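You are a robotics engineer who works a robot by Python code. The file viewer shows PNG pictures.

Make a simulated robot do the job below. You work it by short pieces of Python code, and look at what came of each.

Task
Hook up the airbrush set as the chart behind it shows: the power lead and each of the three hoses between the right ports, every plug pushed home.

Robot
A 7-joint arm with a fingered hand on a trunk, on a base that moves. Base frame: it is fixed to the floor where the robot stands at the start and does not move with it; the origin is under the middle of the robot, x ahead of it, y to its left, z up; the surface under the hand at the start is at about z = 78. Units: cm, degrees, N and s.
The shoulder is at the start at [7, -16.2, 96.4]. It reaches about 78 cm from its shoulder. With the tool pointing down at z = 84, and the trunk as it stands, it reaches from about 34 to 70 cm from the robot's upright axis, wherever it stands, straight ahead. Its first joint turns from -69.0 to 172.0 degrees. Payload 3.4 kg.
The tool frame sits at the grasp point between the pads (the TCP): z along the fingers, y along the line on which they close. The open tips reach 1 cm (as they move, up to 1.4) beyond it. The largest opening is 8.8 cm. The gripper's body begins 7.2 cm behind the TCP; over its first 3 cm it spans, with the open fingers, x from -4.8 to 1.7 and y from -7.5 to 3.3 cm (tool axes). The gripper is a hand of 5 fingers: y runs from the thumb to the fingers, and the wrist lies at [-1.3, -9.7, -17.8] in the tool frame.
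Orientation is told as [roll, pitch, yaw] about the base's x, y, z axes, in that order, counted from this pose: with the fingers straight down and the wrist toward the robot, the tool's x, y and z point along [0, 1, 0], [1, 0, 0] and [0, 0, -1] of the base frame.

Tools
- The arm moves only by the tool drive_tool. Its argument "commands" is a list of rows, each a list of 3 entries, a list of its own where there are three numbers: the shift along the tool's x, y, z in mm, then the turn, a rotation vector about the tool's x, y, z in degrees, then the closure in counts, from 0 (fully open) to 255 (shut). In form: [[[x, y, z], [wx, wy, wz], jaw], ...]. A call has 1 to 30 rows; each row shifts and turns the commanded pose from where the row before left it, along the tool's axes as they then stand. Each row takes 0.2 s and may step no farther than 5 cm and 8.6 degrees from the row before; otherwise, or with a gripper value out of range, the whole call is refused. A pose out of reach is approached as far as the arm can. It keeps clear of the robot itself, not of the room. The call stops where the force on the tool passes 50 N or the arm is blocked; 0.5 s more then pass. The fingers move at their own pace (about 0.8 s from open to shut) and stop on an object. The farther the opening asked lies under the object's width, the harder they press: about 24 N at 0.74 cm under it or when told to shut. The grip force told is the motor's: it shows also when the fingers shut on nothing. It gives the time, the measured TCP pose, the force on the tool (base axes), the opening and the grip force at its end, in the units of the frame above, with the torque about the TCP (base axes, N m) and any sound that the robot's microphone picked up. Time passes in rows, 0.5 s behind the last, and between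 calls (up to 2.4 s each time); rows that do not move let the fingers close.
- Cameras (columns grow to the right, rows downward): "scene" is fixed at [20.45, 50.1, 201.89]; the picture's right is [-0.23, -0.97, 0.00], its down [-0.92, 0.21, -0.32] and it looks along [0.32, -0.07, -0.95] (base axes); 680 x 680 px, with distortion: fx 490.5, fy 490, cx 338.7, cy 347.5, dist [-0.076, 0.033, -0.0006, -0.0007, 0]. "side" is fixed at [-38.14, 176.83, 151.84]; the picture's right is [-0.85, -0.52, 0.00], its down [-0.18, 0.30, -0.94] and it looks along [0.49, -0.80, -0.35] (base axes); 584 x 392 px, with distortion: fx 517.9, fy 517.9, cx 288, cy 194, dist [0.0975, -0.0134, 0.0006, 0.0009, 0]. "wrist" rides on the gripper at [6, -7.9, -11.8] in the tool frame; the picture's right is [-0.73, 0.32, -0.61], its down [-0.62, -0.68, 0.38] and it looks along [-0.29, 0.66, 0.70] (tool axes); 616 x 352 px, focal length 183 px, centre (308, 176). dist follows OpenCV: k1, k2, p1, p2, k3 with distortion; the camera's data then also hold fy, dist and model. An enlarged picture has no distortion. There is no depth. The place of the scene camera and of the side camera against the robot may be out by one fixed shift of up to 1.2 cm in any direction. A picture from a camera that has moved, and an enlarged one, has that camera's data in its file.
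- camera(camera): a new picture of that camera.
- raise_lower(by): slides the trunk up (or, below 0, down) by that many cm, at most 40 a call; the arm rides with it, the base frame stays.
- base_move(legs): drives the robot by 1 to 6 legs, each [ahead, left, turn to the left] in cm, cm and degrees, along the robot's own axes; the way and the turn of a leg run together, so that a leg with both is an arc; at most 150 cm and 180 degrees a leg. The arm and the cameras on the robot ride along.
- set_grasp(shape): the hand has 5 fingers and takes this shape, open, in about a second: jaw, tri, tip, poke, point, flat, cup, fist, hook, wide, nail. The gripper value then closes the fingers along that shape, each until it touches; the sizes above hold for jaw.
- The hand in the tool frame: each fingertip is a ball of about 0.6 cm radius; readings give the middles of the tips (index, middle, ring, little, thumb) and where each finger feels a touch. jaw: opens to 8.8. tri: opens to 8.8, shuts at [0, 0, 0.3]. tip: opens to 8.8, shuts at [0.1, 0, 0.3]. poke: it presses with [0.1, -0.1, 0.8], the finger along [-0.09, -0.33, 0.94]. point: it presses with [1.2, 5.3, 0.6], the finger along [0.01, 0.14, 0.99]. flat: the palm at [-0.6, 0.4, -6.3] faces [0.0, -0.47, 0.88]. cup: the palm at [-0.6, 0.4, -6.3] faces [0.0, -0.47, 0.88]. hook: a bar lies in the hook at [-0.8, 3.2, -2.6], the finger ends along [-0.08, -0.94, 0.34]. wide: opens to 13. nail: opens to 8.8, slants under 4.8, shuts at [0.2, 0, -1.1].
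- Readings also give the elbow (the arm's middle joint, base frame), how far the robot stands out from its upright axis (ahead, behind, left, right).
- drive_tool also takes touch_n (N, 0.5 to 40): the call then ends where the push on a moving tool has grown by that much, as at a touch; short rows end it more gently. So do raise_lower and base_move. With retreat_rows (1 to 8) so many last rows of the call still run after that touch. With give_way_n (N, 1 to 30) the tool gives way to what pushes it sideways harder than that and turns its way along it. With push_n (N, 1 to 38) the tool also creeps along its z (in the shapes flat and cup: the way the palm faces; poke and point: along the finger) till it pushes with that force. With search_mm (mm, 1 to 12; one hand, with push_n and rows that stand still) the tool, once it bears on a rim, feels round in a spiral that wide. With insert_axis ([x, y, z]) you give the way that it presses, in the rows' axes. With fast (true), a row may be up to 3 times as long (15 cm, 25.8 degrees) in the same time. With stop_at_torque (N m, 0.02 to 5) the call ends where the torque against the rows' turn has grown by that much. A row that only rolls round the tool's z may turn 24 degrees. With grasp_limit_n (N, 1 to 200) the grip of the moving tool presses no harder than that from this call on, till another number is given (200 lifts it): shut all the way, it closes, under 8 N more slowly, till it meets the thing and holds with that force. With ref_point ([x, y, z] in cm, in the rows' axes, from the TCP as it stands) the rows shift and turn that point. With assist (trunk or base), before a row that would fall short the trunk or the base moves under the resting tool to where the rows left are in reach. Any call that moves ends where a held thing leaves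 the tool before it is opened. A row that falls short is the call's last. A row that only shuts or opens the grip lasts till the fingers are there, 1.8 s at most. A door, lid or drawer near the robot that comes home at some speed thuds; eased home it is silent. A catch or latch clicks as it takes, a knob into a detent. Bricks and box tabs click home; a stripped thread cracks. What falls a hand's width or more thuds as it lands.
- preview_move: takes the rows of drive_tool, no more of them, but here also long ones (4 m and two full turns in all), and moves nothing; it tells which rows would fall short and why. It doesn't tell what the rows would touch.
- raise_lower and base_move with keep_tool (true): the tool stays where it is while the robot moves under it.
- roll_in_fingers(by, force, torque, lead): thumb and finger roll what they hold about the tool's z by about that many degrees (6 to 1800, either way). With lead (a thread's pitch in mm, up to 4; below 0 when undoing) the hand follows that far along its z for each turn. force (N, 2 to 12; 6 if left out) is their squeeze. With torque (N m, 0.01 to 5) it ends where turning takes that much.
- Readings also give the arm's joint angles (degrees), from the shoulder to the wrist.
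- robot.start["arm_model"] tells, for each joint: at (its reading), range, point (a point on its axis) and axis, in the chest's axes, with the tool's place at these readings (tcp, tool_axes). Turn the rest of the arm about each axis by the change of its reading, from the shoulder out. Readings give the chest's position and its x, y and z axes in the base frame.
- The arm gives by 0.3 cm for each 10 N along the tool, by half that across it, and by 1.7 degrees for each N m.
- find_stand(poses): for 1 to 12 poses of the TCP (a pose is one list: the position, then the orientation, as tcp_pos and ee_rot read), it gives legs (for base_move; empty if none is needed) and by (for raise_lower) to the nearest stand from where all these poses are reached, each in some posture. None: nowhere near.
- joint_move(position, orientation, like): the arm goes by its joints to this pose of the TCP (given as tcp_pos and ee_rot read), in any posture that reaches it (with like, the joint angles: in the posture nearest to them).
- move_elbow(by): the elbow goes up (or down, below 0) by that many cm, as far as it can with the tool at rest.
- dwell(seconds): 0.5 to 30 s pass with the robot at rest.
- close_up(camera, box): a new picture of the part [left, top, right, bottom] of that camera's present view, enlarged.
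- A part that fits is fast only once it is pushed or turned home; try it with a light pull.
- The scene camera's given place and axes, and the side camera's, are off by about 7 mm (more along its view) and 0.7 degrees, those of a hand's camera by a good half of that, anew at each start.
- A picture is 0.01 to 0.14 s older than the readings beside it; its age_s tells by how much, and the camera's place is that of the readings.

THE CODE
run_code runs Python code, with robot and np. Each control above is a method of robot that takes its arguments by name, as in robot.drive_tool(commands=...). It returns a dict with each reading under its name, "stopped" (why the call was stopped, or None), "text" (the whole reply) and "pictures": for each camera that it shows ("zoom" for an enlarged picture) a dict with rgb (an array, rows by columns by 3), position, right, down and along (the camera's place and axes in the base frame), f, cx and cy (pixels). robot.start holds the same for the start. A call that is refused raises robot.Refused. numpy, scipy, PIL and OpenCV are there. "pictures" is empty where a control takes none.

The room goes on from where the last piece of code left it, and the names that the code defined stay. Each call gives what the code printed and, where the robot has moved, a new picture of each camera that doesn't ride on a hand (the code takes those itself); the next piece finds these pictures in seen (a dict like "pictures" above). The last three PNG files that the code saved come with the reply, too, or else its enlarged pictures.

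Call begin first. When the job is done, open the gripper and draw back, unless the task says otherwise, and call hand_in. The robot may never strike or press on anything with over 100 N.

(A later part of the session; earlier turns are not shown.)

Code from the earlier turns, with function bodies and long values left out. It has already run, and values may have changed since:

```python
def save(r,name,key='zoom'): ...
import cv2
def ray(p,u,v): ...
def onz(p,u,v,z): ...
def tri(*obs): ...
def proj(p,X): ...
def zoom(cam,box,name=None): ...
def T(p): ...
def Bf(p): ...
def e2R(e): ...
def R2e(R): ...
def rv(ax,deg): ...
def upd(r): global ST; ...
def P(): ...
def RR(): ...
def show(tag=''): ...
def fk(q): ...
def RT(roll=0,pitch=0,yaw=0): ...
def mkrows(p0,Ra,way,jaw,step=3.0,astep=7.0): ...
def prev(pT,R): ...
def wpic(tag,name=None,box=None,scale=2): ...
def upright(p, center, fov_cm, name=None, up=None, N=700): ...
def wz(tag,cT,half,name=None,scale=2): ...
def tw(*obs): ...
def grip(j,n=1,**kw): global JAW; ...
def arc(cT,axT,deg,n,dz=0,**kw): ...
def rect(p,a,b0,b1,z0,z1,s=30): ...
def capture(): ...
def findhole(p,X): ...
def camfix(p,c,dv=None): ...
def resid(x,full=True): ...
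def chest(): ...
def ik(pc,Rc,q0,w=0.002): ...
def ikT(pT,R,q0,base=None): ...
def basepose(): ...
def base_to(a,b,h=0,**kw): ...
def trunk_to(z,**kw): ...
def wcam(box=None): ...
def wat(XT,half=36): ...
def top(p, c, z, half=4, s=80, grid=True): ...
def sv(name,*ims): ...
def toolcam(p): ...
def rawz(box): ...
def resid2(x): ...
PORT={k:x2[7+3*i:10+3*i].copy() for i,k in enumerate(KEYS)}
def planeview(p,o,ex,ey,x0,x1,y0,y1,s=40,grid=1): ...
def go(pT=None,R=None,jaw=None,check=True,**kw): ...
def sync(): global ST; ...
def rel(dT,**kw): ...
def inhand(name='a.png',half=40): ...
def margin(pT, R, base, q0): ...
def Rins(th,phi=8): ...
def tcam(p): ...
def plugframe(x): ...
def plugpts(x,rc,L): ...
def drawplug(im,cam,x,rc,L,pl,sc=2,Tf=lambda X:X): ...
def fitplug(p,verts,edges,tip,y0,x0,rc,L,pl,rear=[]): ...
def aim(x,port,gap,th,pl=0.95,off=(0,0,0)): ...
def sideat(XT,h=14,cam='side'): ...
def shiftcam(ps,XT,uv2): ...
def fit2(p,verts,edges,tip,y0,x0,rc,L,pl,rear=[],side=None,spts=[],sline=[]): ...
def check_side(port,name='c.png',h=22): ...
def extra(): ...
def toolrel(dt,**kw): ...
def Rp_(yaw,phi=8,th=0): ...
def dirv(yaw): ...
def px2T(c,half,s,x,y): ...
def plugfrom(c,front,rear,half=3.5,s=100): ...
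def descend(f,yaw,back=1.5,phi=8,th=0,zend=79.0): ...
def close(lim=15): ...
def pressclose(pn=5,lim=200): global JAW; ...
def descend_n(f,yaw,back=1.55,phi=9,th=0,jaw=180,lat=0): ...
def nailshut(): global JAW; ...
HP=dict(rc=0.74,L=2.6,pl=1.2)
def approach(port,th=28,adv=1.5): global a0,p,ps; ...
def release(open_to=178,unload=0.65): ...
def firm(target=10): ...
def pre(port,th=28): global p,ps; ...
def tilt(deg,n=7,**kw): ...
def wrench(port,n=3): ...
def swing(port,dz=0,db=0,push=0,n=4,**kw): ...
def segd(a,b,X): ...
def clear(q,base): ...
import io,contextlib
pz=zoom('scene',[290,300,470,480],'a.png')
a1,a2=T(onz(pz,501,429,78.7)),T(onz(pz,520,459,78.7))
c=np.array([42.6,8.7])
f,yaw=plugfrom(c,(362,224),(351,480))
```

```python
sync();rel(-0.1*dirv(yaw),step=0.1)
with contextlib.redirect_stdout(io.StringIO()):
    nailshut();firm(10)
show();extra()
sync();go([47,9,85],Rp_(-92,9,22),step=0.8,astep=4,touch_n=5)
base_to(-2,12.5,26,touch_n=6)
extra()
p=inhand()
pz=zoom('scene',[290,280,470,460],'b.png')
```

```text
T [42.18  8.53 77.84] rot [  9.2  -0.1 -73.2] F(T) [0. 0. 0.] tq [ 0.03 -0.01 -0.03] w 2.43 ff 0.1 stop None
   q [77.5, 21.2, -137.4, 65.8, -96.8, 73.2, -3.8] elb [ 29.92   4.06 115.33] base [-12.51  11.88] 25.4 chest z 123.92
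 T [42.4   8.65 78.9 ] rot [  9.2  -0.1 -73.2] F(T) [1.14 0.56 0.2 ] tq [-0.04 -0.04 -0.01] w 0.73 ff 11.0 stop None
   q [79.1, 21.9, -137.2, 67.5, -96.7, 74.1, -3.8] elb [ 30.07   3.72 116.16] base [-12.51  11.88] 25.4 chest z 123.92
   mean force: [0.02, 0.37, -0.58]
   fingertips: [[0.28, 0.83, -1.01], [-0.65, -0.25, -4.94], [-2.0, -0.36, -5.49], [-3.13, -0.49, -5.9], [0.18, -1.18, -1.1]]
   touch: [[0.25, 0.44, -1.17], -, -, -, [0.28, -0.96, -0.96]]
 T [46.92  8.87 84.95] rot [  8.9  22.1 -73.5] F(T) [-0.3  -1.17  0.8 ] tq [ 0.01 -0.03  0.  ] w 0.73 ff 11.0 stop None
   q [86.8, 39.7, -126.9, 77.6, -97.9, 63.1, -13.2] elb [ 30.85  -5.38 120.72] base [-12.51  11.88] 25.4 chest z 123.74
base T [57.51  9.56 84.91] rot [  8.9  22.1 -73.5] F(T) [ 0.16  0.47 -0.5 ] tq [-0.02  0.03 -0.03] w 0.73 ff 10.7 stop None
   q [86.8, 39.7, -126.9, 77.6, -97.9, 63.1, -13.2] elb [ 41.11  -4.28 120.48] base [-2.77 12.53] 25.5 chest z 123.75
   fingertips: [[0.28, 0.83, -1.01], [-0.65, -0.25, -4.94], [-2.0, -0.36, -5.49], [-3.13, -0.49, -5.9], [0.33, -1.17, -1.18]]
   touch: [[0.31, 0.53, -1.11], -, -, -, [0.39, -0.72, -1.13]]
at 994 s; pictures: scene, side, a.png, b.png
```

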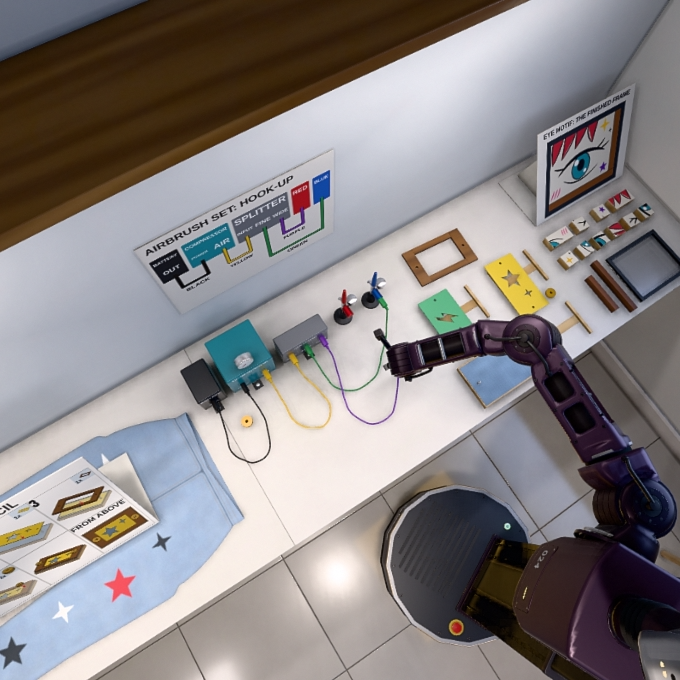

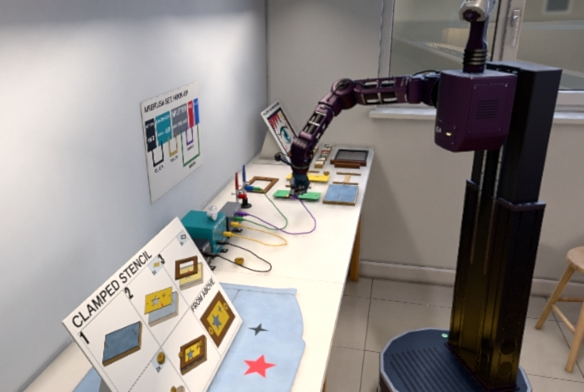

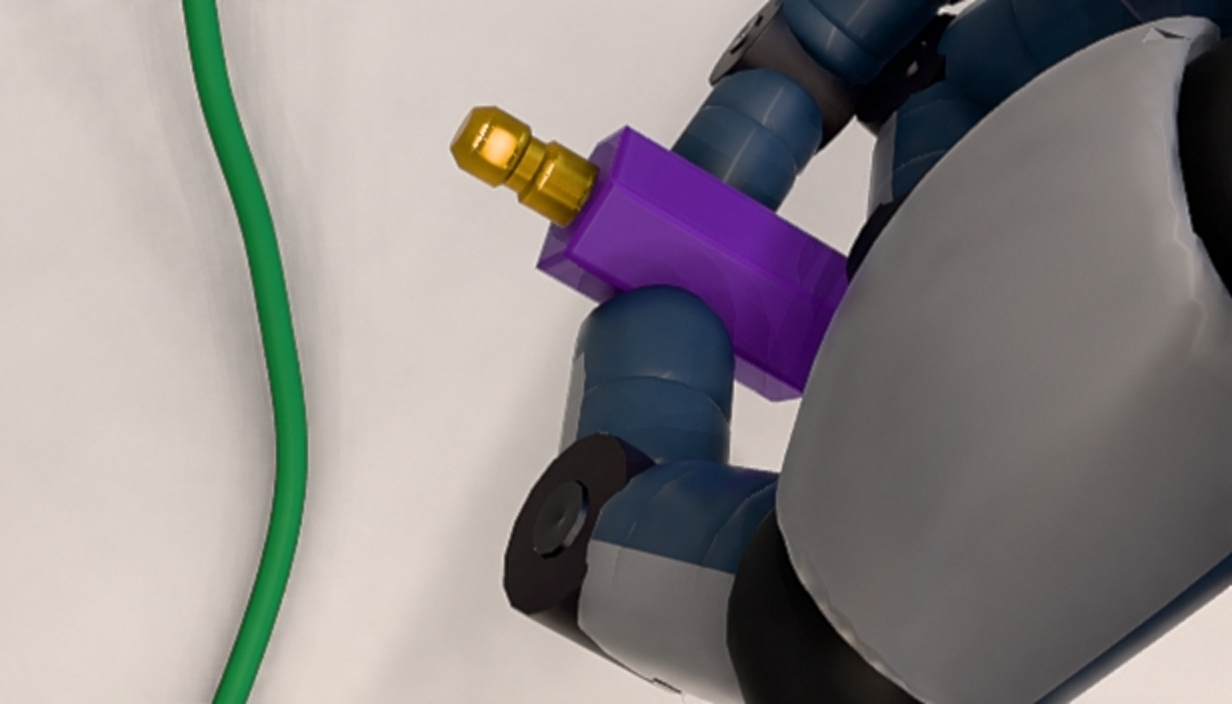

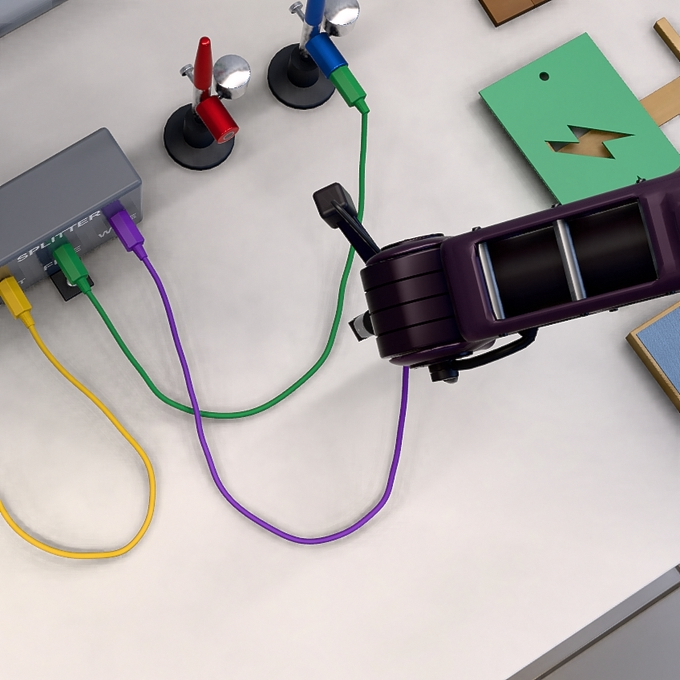

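```python
rel([0,0.5,1],step=0.5)
base_to(4,14.5,26,touch_n=6)
base_to(8,15,26,keep_tool=True)
trunk_to(121,keep_tool=True)
sync();go([66.5,11.7,84.8],Rp_(267,9,28),step=0.8,astep=3,touch_n=5);extra()
sync();p=inhand();ps=check_side('RED')
pw=wat(PORT['RED'],30);sv('b.png',cv2.resize(pw['rgb'],None,fx=2,fy=2,interpolation=cv2.INTER_CUBIC));print(proj(pw,Bf(PORT['RED']))*2,proj(ps,Bf(PORT['RED']))*2)
```

```text
T [57.52 10.08 85.87] rot [  8.9  22.1 -73.5] F(T) [-0.44 -0.06 -1.  ] tq [-0.03 -0.03 -0.03] w 0.73 ff 10.2 stop None
   q [88.0, 39.7, -126.6, 78.4, -97.4, 64.3, -13.1] elb [ 41.53  -4.52 121.16] base [-2.78 12.53] 25.5 chest z 123.75
base T [64.28 11.98 85.95] rot [  9.   22.1 -73.5] F(T) [ 0.1  0.6 -0.4] tq [-0.   -0.01 -0.04] w 0.73 ff 10.8 stop None
   q [88.1, 39.7, -126.6, 78.5, -97.5, 64.4, -13.0] elb [ 48.09  -2.42 121.34] base [ 3.94 14.41] 25.6 chest z 123.92
base T [64.29 12.   85.99] rot [  9.   22.  -73.4] F(T) [ 1.55  0.52 -1.4 ] tq [-0.03 -0.02  0.  ] w 0.73 ff 11.3 stop None
   q [89.8, 43.7, -128.2, 91.3, -103.0, 65.4, -3.2] elb [ 51.71  -3.87 122.  ] base [ 8.27 15.28] 25.3 chest z 123.83
trunk T [64.36 11.99 85.95] rot [  8.9  22.1 -73.5] F(T) [ 1.18  0.65 -0.5 ] tq [-0.01  0.01  0.  ] w 0.73 ff 10.8 stop None
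   q [94.2, 45.4, -128.2, 94.7, -101.1, 68.3, -3.9] elb [ 51.74  -4.73 120.72] base [ 8.25 15.28] 25.3 chest z 120.73
 T [66.36 11.67 84.66] rot [  9.   27.9 -73.8] F(T) [ 0.28 -0.1   0.  ] tq [-0.01 -0.01 -0.01] w 0.73 ff 10.6 stop None
   q [88.6, 48.2, -123.2, 89.1, -102.0, 62.5, -9.5] elb [ 51.21  -6.08 119.49] base [ 8.26 15.28] 25.3 chest z 121.46
   fingertips: [[0.43, 0.85, -1.01], [-0.65, -0.25, -4.94], [-2.0, -0.36, -5.49], [-3.13, -0.49, -5.9], [0.11, -1.25, -1.19]]
   touch: [[0.3, 0.48, -1.19], -, -, -, [0.2, -0.86, -1.13]]
[622.57 352.94] [505.38 392.66]
at 1002 s; pictures: scene, side, a.png, c.png, b.png
```

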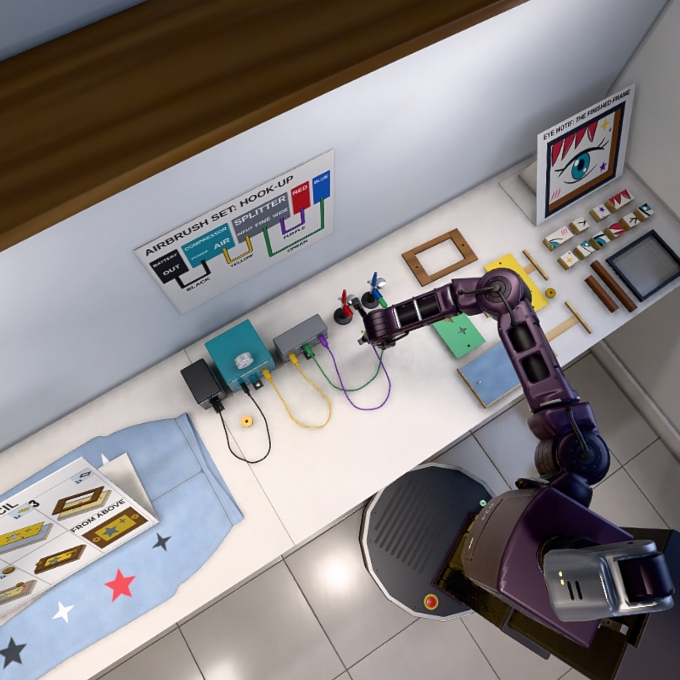

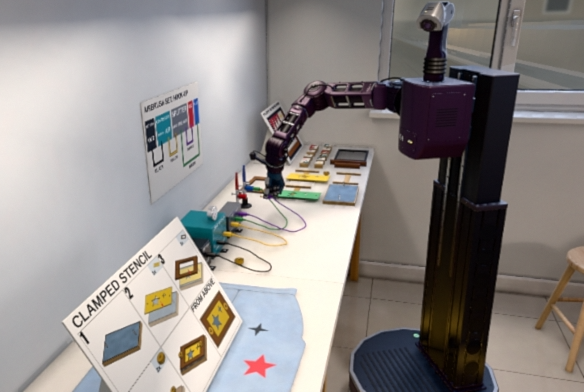

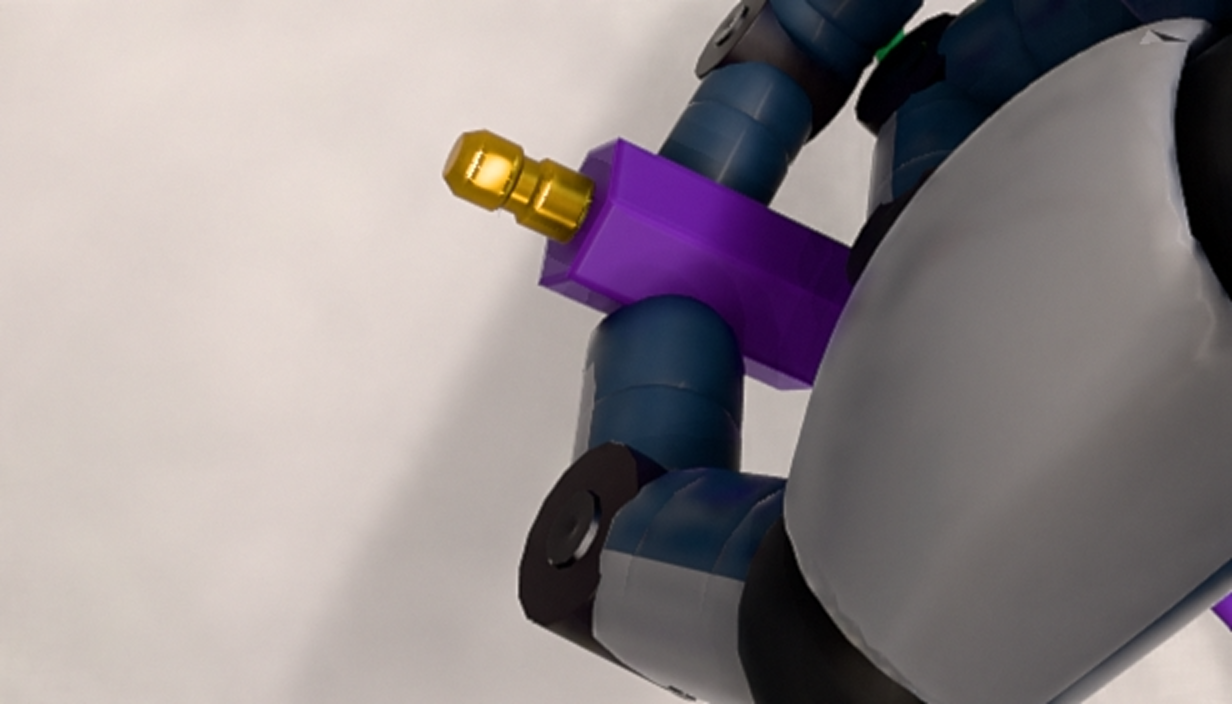

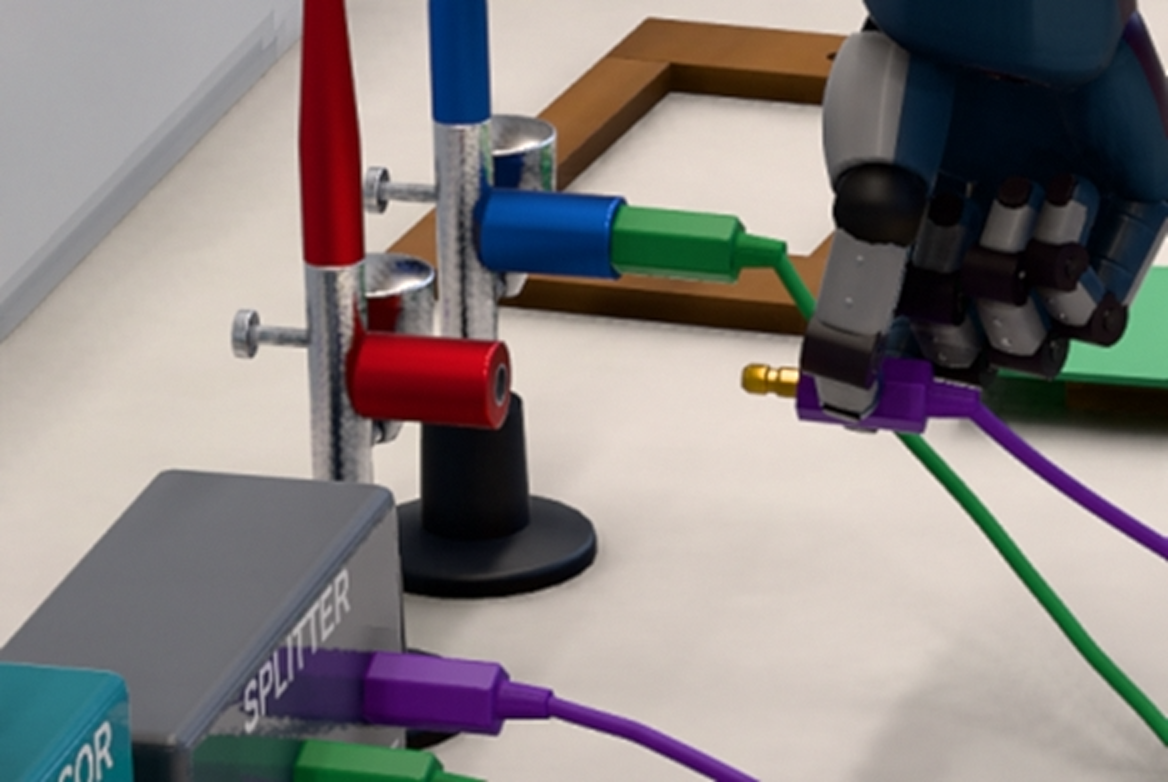

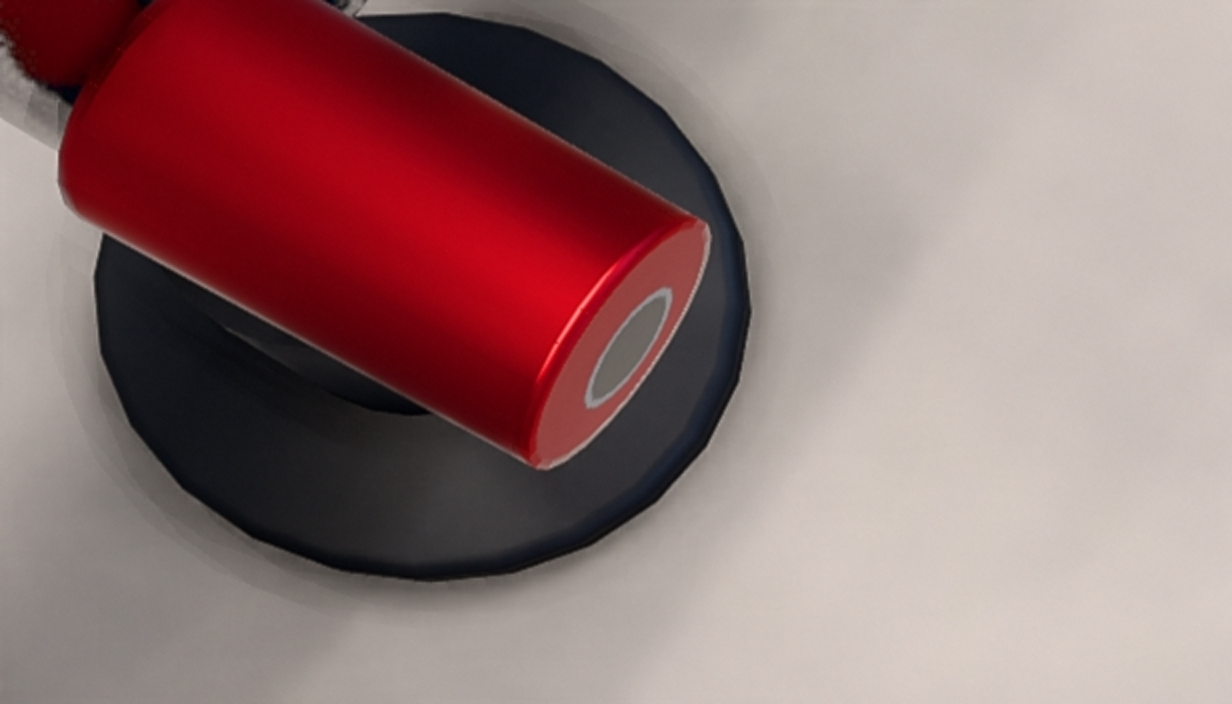

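```python
h=T(onz(pw,629/2,347/2,85.46));print(h,PORT['RED'])
PORT['RED']=np.array([73.93,0.7*h[1]+0.3*11.3,85.46])
obs=dict(verts=[(620,138),(611,204),(570,280),(539,284),(548,240),(586,151)],edges=[(700,176),(800,222),(590,307),(760,381),(700,247),(630,308)],tip=(454,155),rear=[(780,389)])
XP=fit2(p,y0=-0.2,x0=[1.5,-0.4,-1,-8,5],**HP,**obs,side=shiftcam(ps,PORT['RED'],(501,384)),sline=[(756,378),(958,402)])
pre('RED')
```

```text
[73.91 11.25 85.46] [73.93 11.3  85.46]
side shift cm [-0.1  -0.16]
fit [  1.36  -0.33  -0.97 -10.02   8.49  16.99] cost 17.8 tip(T) [68.76 11.36 86.08] dir [0.99 0.1  0.09]
[69.49 11.72 84.39]
 T [69.5 11.8 84.2] rot [  3.3  28.5 -82.7] F(T) [0.42 0.6  0.3 ] tq [0.04 0.02 0.05] w 0.74 ff 11.2 stop None
   q [85.1, 43.6, -119.2, 72.8, -89.9, 64.8, -19.7] elb [ 51.63  -4.08 118.2 ] base [ 8.26 15.28] 25.3 chest z 121.45
   fingertips: [[0.43, 0.8, -1.06], [-0.65, -0.25, -4.94], [-2.0, -0.36, -5.49], [-3.13, -0.49, -5.9], [0.32, -1.24, -1.18]]
   touch: [[0.35, 0.54, -1.09], -, -, -, [0.32, -0.8, -1.11]]
at 1003 s; pictures: scene, side, b.png, a.png, c.png
```

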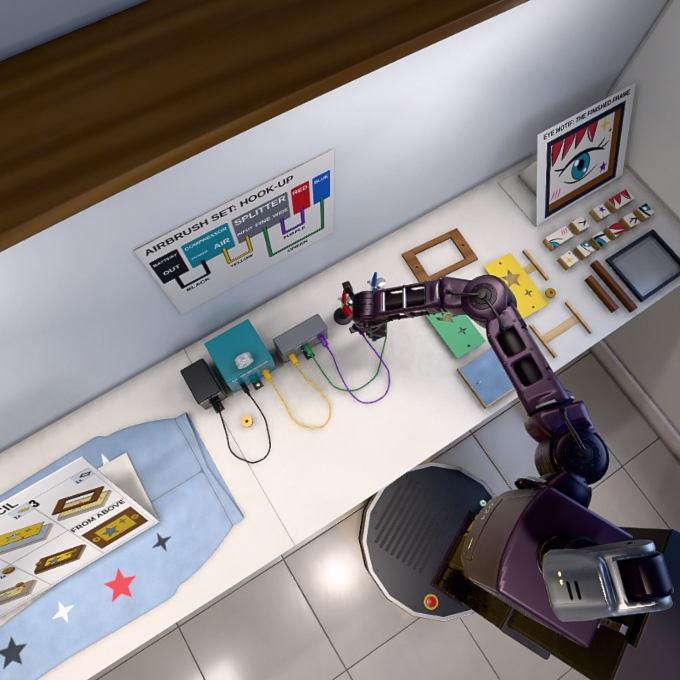

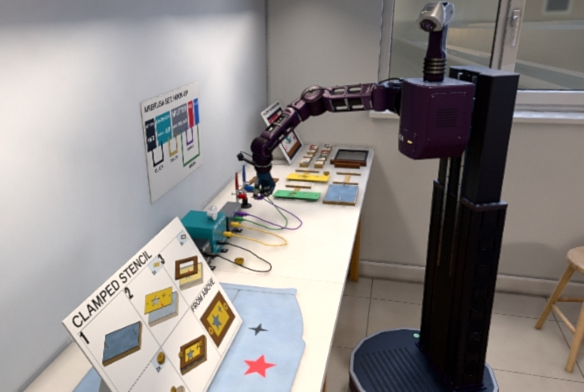

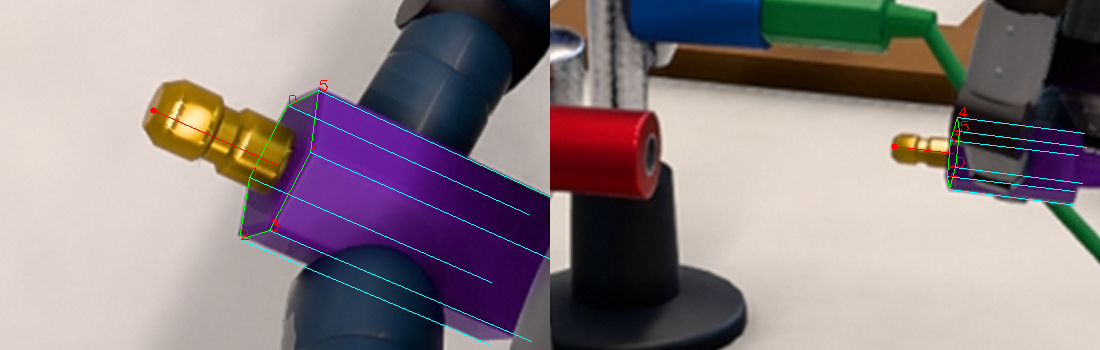

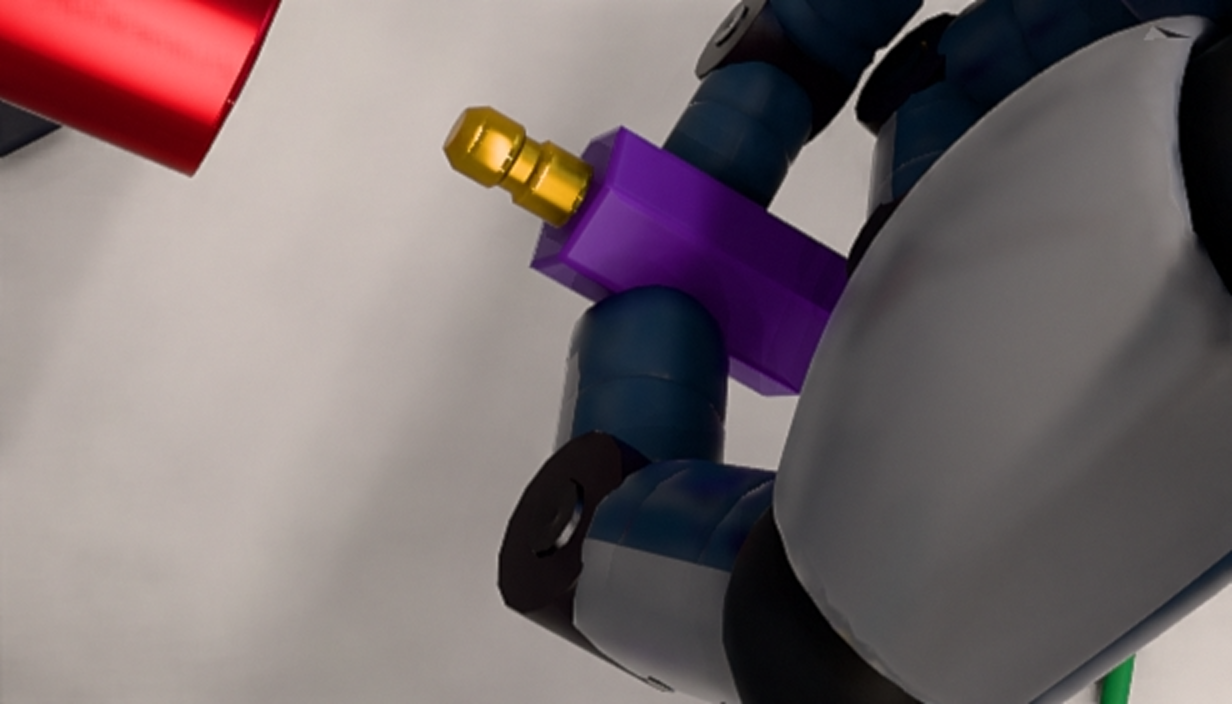

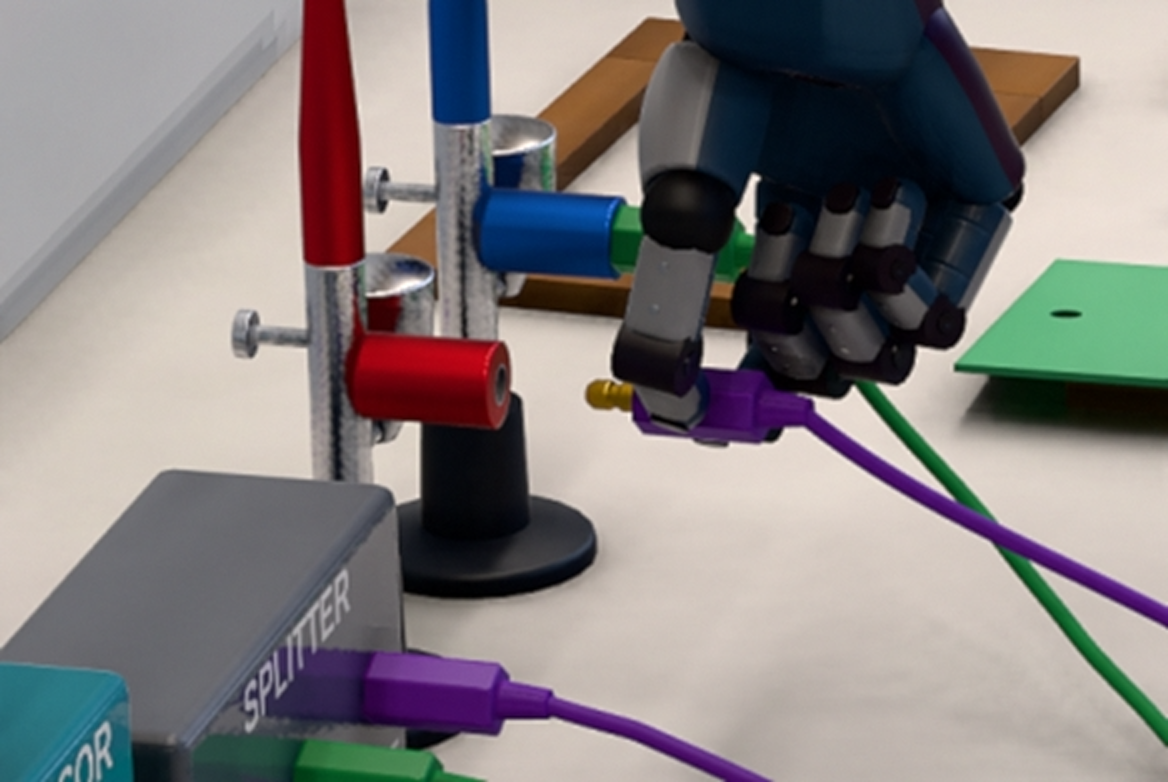

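```python
grip(255,3,grasp_limit_n=16)
grip(255,3,grasp_limit_n=24)
sync();p=inhand();ps=check_side('RED')
```

```text
T [69.48 11.8  84.19] rot [  3.3  28.5 -82.6] F(T) [ 0.47 -0.48  0.  ] tq [ 0.02 -0.01  0.  ] w 0.73 ff 7.1 stop None
   q [85.1, 43.6, -119.2, 72.8, -89.9, 64.7, -19.7] elb [ 51.63  -4.08 118.2 ] base [ 8.26 15.28] 25.3 chest z 121.45
   mean force: [0.24, 0.23, -0.03]
   fingertips: [[0.3, 0.78, -1.0], [-0.65, -0.25, -4.94], [-2.0, -0.36, -5.49], [-3.13, -0.49, -5.9], [0.32, -1.24, -1.18]]
   touch: [[0.34, 0.49, -1.07], -, -, -, [0.34, -0.74, -1.19]]
 T [69.48 11.8  84.19] rot [  3.4  28.5 -82.6] F(T) [ 0.35  0.09 -0.4 ] tq [0.04 0.04 0.02] w 0.68 ff 11.2 stop None
   q [85.1, 43.6, -119.2, 72.8, -89.9, 64.7, -19.7] elb [ 51.63  -4.08 118.2 ] base [ 8.26 15.28] 25.3 chest z 121.45
   mean force: [-0.16, -0.05, -0.38]
   fingertips: [[0.35, 0.76, -1.02], [-0.65, -0.25, -4.94], [-2.0, -0.36, -5.49], [-3.13, -0.49, -5.9], [0.32, -1.24, -1.18]]
   touch: [[0.48, 0.55, -1.08], -, -, -, [0.38, -0.81, -1.02]]
at 1005 s; pictures: scene, side, a.png, c.png
```

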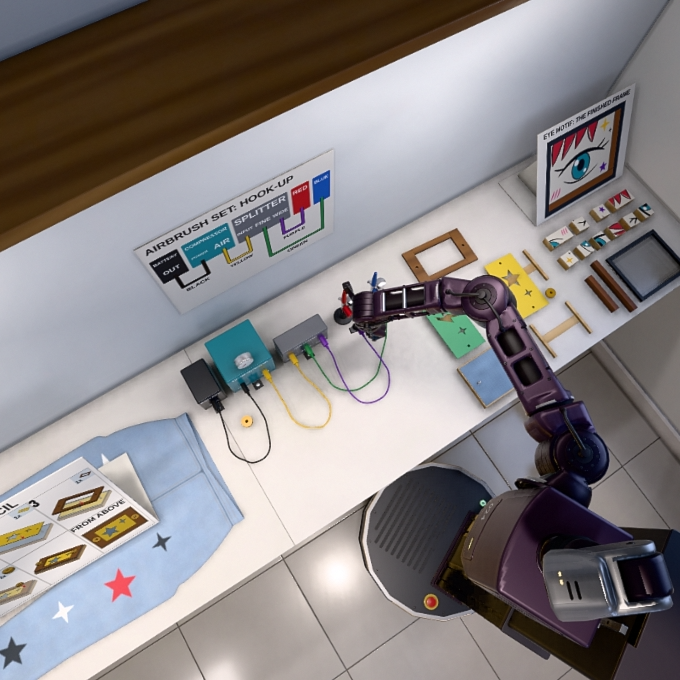

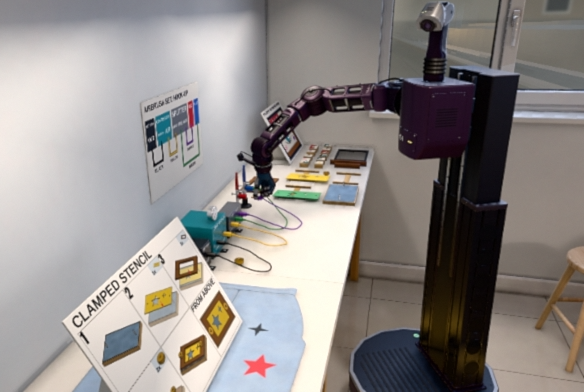

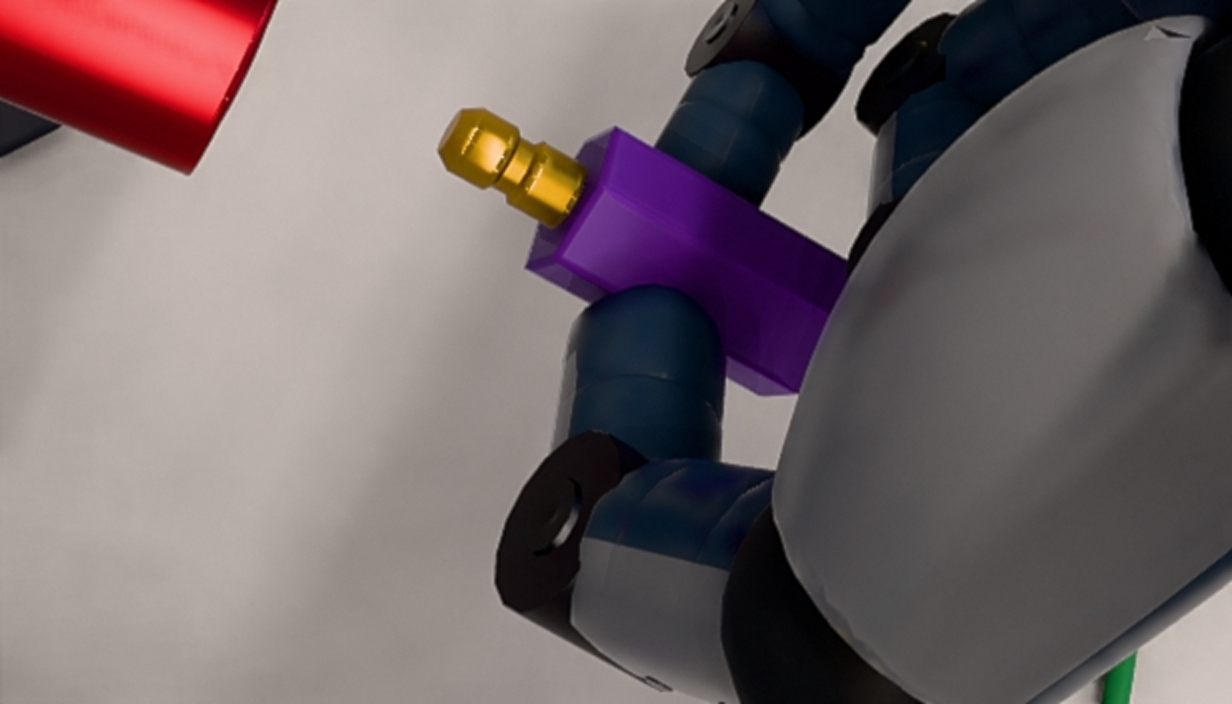

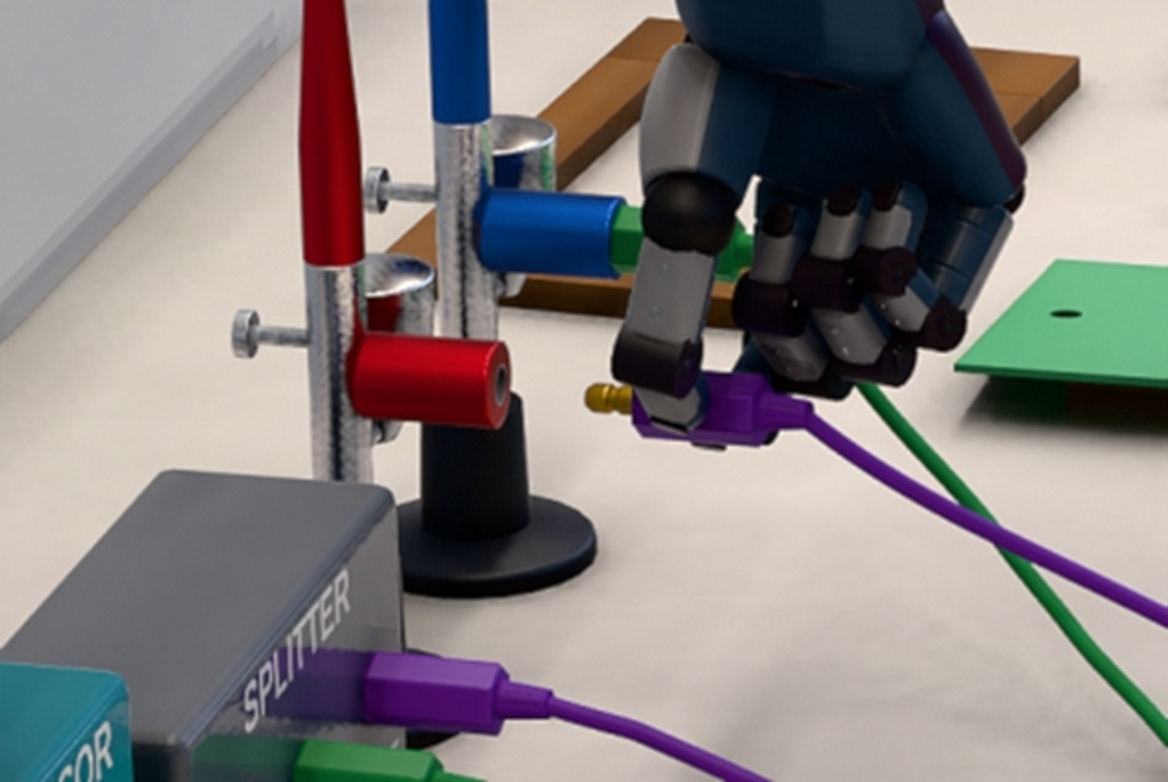

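```python
obs=dict(verts=[(616,127),(602,187),(555,259),(526,267),(537,227),(583,144)],edges=[(700,175),(800,233),(580,297),(745,388),(700,241),(605,288)],tip=(449,134),rear=[(760,395)])
XP=fit2(p,y0=-0.16,x0=list(XP[:5]),**HP,**obs,side=shiftcam(ps,PORT['RED'],(501,384)),sline=[(599,397),(790,413)])
approach('RED')
```

```text
side shift cm [-0.1  -0.16]
fit [ 1.49 -0.27 -0.96 -5.12  7.77 18.3 ] cost 14.5 tip(T) [72.15 11.09 85.28] dir [ 1.   -0.09 -0.03]
[70.87 11.69 84.37]
 T [70.71 11.72 84.4 ] rot [  4.8  28.4 -76.7] F(T) [0.38 0.5  0.1 ] tq [-0.01 -0.02 -0.02] w 0.68 ff 10.9 stop None
   q [85.0, 43.0, -119.1, 70.6, -91.0, 63.8, -25.6] elb [ 51.6   -3.42 118.  ] base [ 8.26 15.28] 25.3 chest z 121.45
at [-0.16 -0.02  0.03]
 T [70.91 11.72 84.38] rot [  4.8  28.4 -76.7] F(T) [-0.22  0.6   0.2 ] tq [-0.   -0.01 -0.01] w 0.68 ff 11.0 stop None
   q [84.7, 42.4, -118.9, 69.4, -90.7, 63.8, -26.3] elb [ 51.86  -3.03 117.75] base [ 8.26 15.28] 25.3 chest z 121.45
 T [71.94 11.89 84.33] rot [  4.9  28.3 -76.5] F(T) [-2.12  0.31  0.7 ] tq [-0.01 -0.03  0.  ] w 0.66 ff 24.1 stop stopped in row 14: the force on the tool changed by as much as was asked; the commanded pose now lies on the row's line, as far along as the tool got
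   q [83.8, 41.1, -118.1, 65.3, -89.4, 64.0, -29.2] elb [ 51.72  -2.61 117.58] base [ 8.27 15.28] 25.4 chest z 121.45
   fingertips: [[0.35, 0.74, -1.16], [-0.65, -0.25, -4.94], [-2.0, -0.36, -5.49], [-3.13, -0.49, -5.9], [0.27, -1.08, -1.17]]
   touch: [[0.26, 0.57, -1.05], -, -, -, [0.34, -0.79, -1.13]]
   stopped in row 14: the force on the tool changed by as much as was asked; the commanded pose now lies on the row's line, as far along as the tool got
adv 1.2335296917677994
at 1010 s; pictures: scene, side, b.png, a.png, c.png
```

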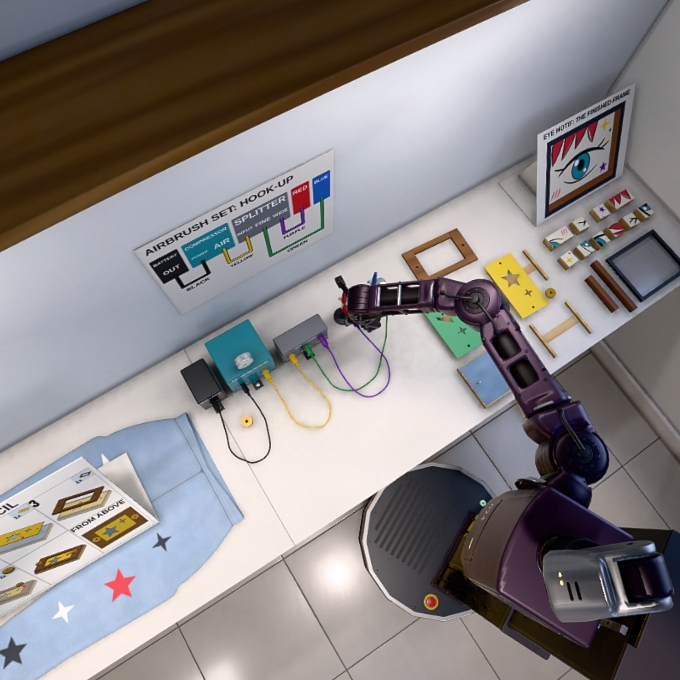

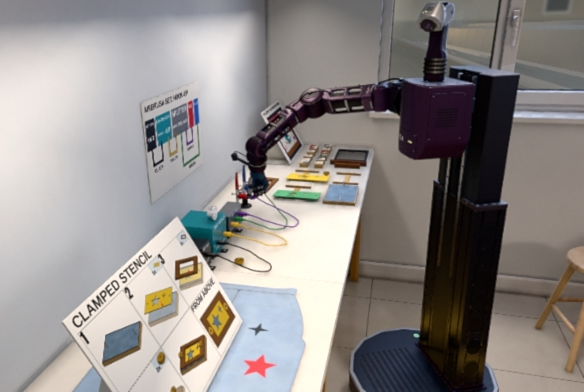

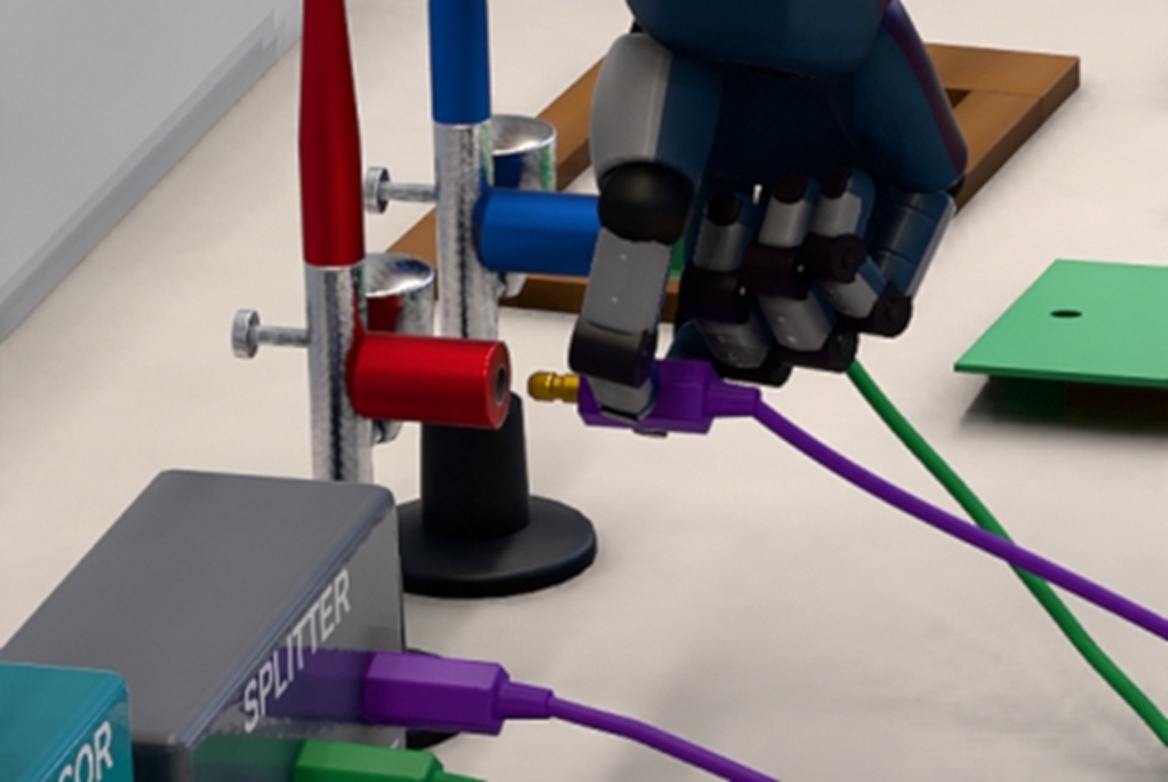

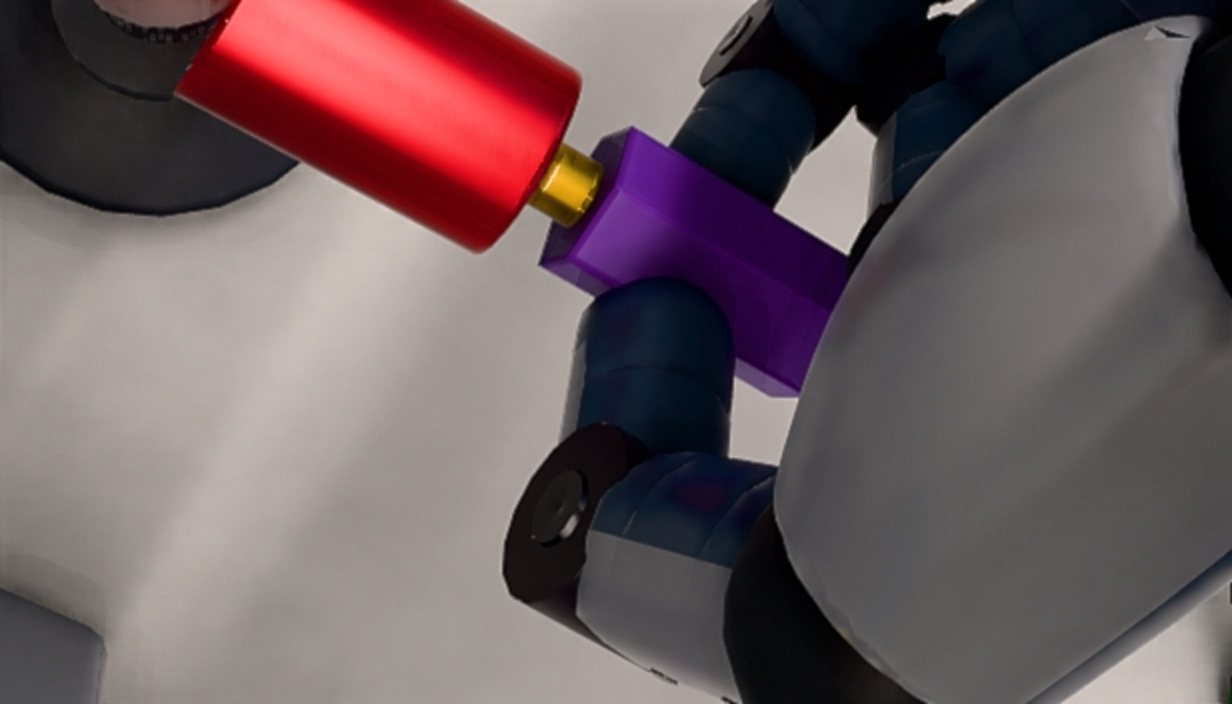

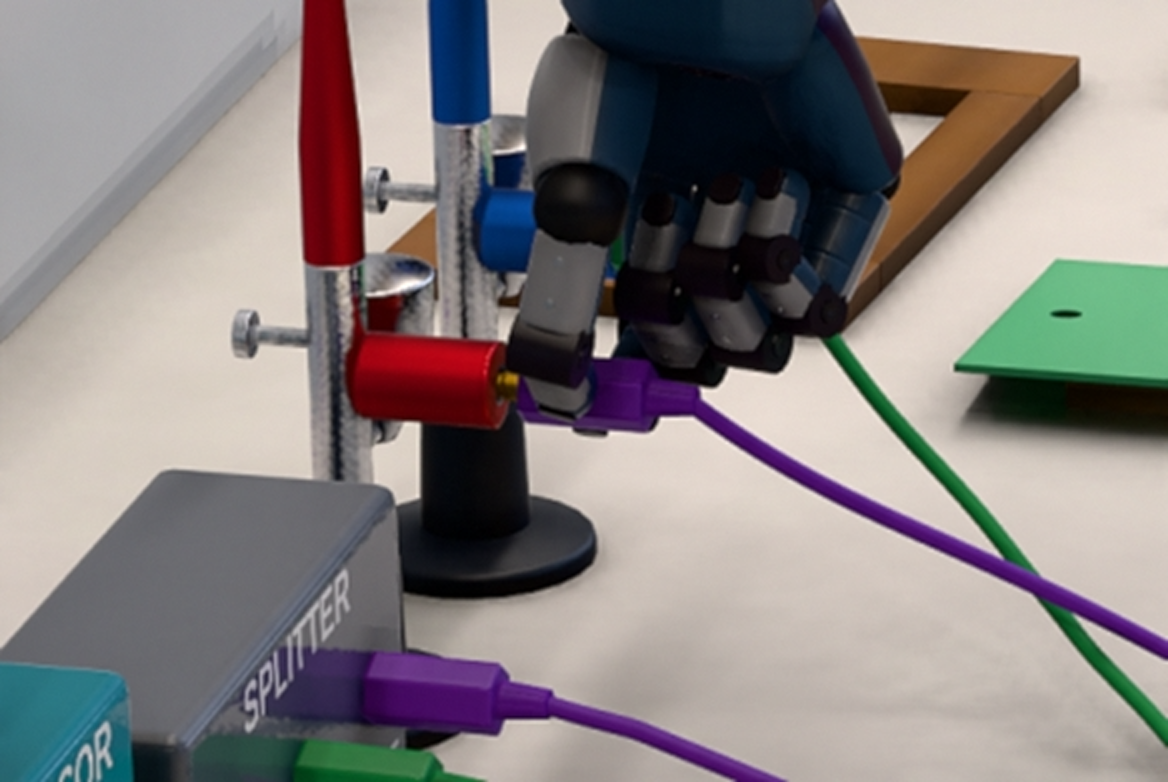

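```python
swing('RED',dz=-3,push=0.3)
rel([1.3,0,0],step=0.1,touch_n=15,hold=2);extra()
wrench('RED')
p=inhand();ps=check_side('RED')
```

```text
T [72.08 12.07 84.38] rot [  4.7  28.4 -79.3] F(T) [-7.05  0.1   1.  ] tq [-0.   -0.06  0.01] w 0.66 ff 23.6 stop None
   q [83.5, 40.4, -117.7, 63.9, -88.6, 64.6, -27.2] elb [ 51.87  -2.38 117.44] base [ 8.25 15.28] 25.3 chest z 121.55
   mean force: [-5.85, -1.93, 0.0]
   fingertips: [[0.35, 0.74, -1.16], [-0.65, -0.25, -4.94], [-2.0, -0.36, -5.49], [-3.13, -0.49, -5.9], [0.19, -1.06, -1.23]]
   touch: [[0.21, 0.5, -1.16], -, -, -, [0.26, -0.82, -1.2]]
 T [72.99 11.84 84.38] rot [  4.7  28.4 -79.6] F(T) [-16.99  -0.5    0.  ] tq [ 0.03 -0.19 -0.11] w 0.58 ff 23.6 stop None
   q [82.4, 38.8, -116.8, 59.0, -87.1, 65.1, -30.7] elb [ 51.78  -1.27 116.76] base [ 8.24 15.28] 25.3 chest z 121.62
   mean force: [-16.08, -5.57, -0.9]
   fingertips: [[0.32, 0.8, -1.01], [-0.65, -0.25, -4.94], [-2.0, -0.36, -5.49], [-3.13, -0.49, -5.9], [0.07, -1.08, -1.3]]
   touch: [[0.16, 0.57, -1.12], -, -, -, [0.04, -0.68, -1.21]]
   heard: snap
F [-17.56  -0.35  -0.77] couple [-0.005, 0.006, 0.012]
at 1017 s; pictures: scene, side, a.png, c.png
```

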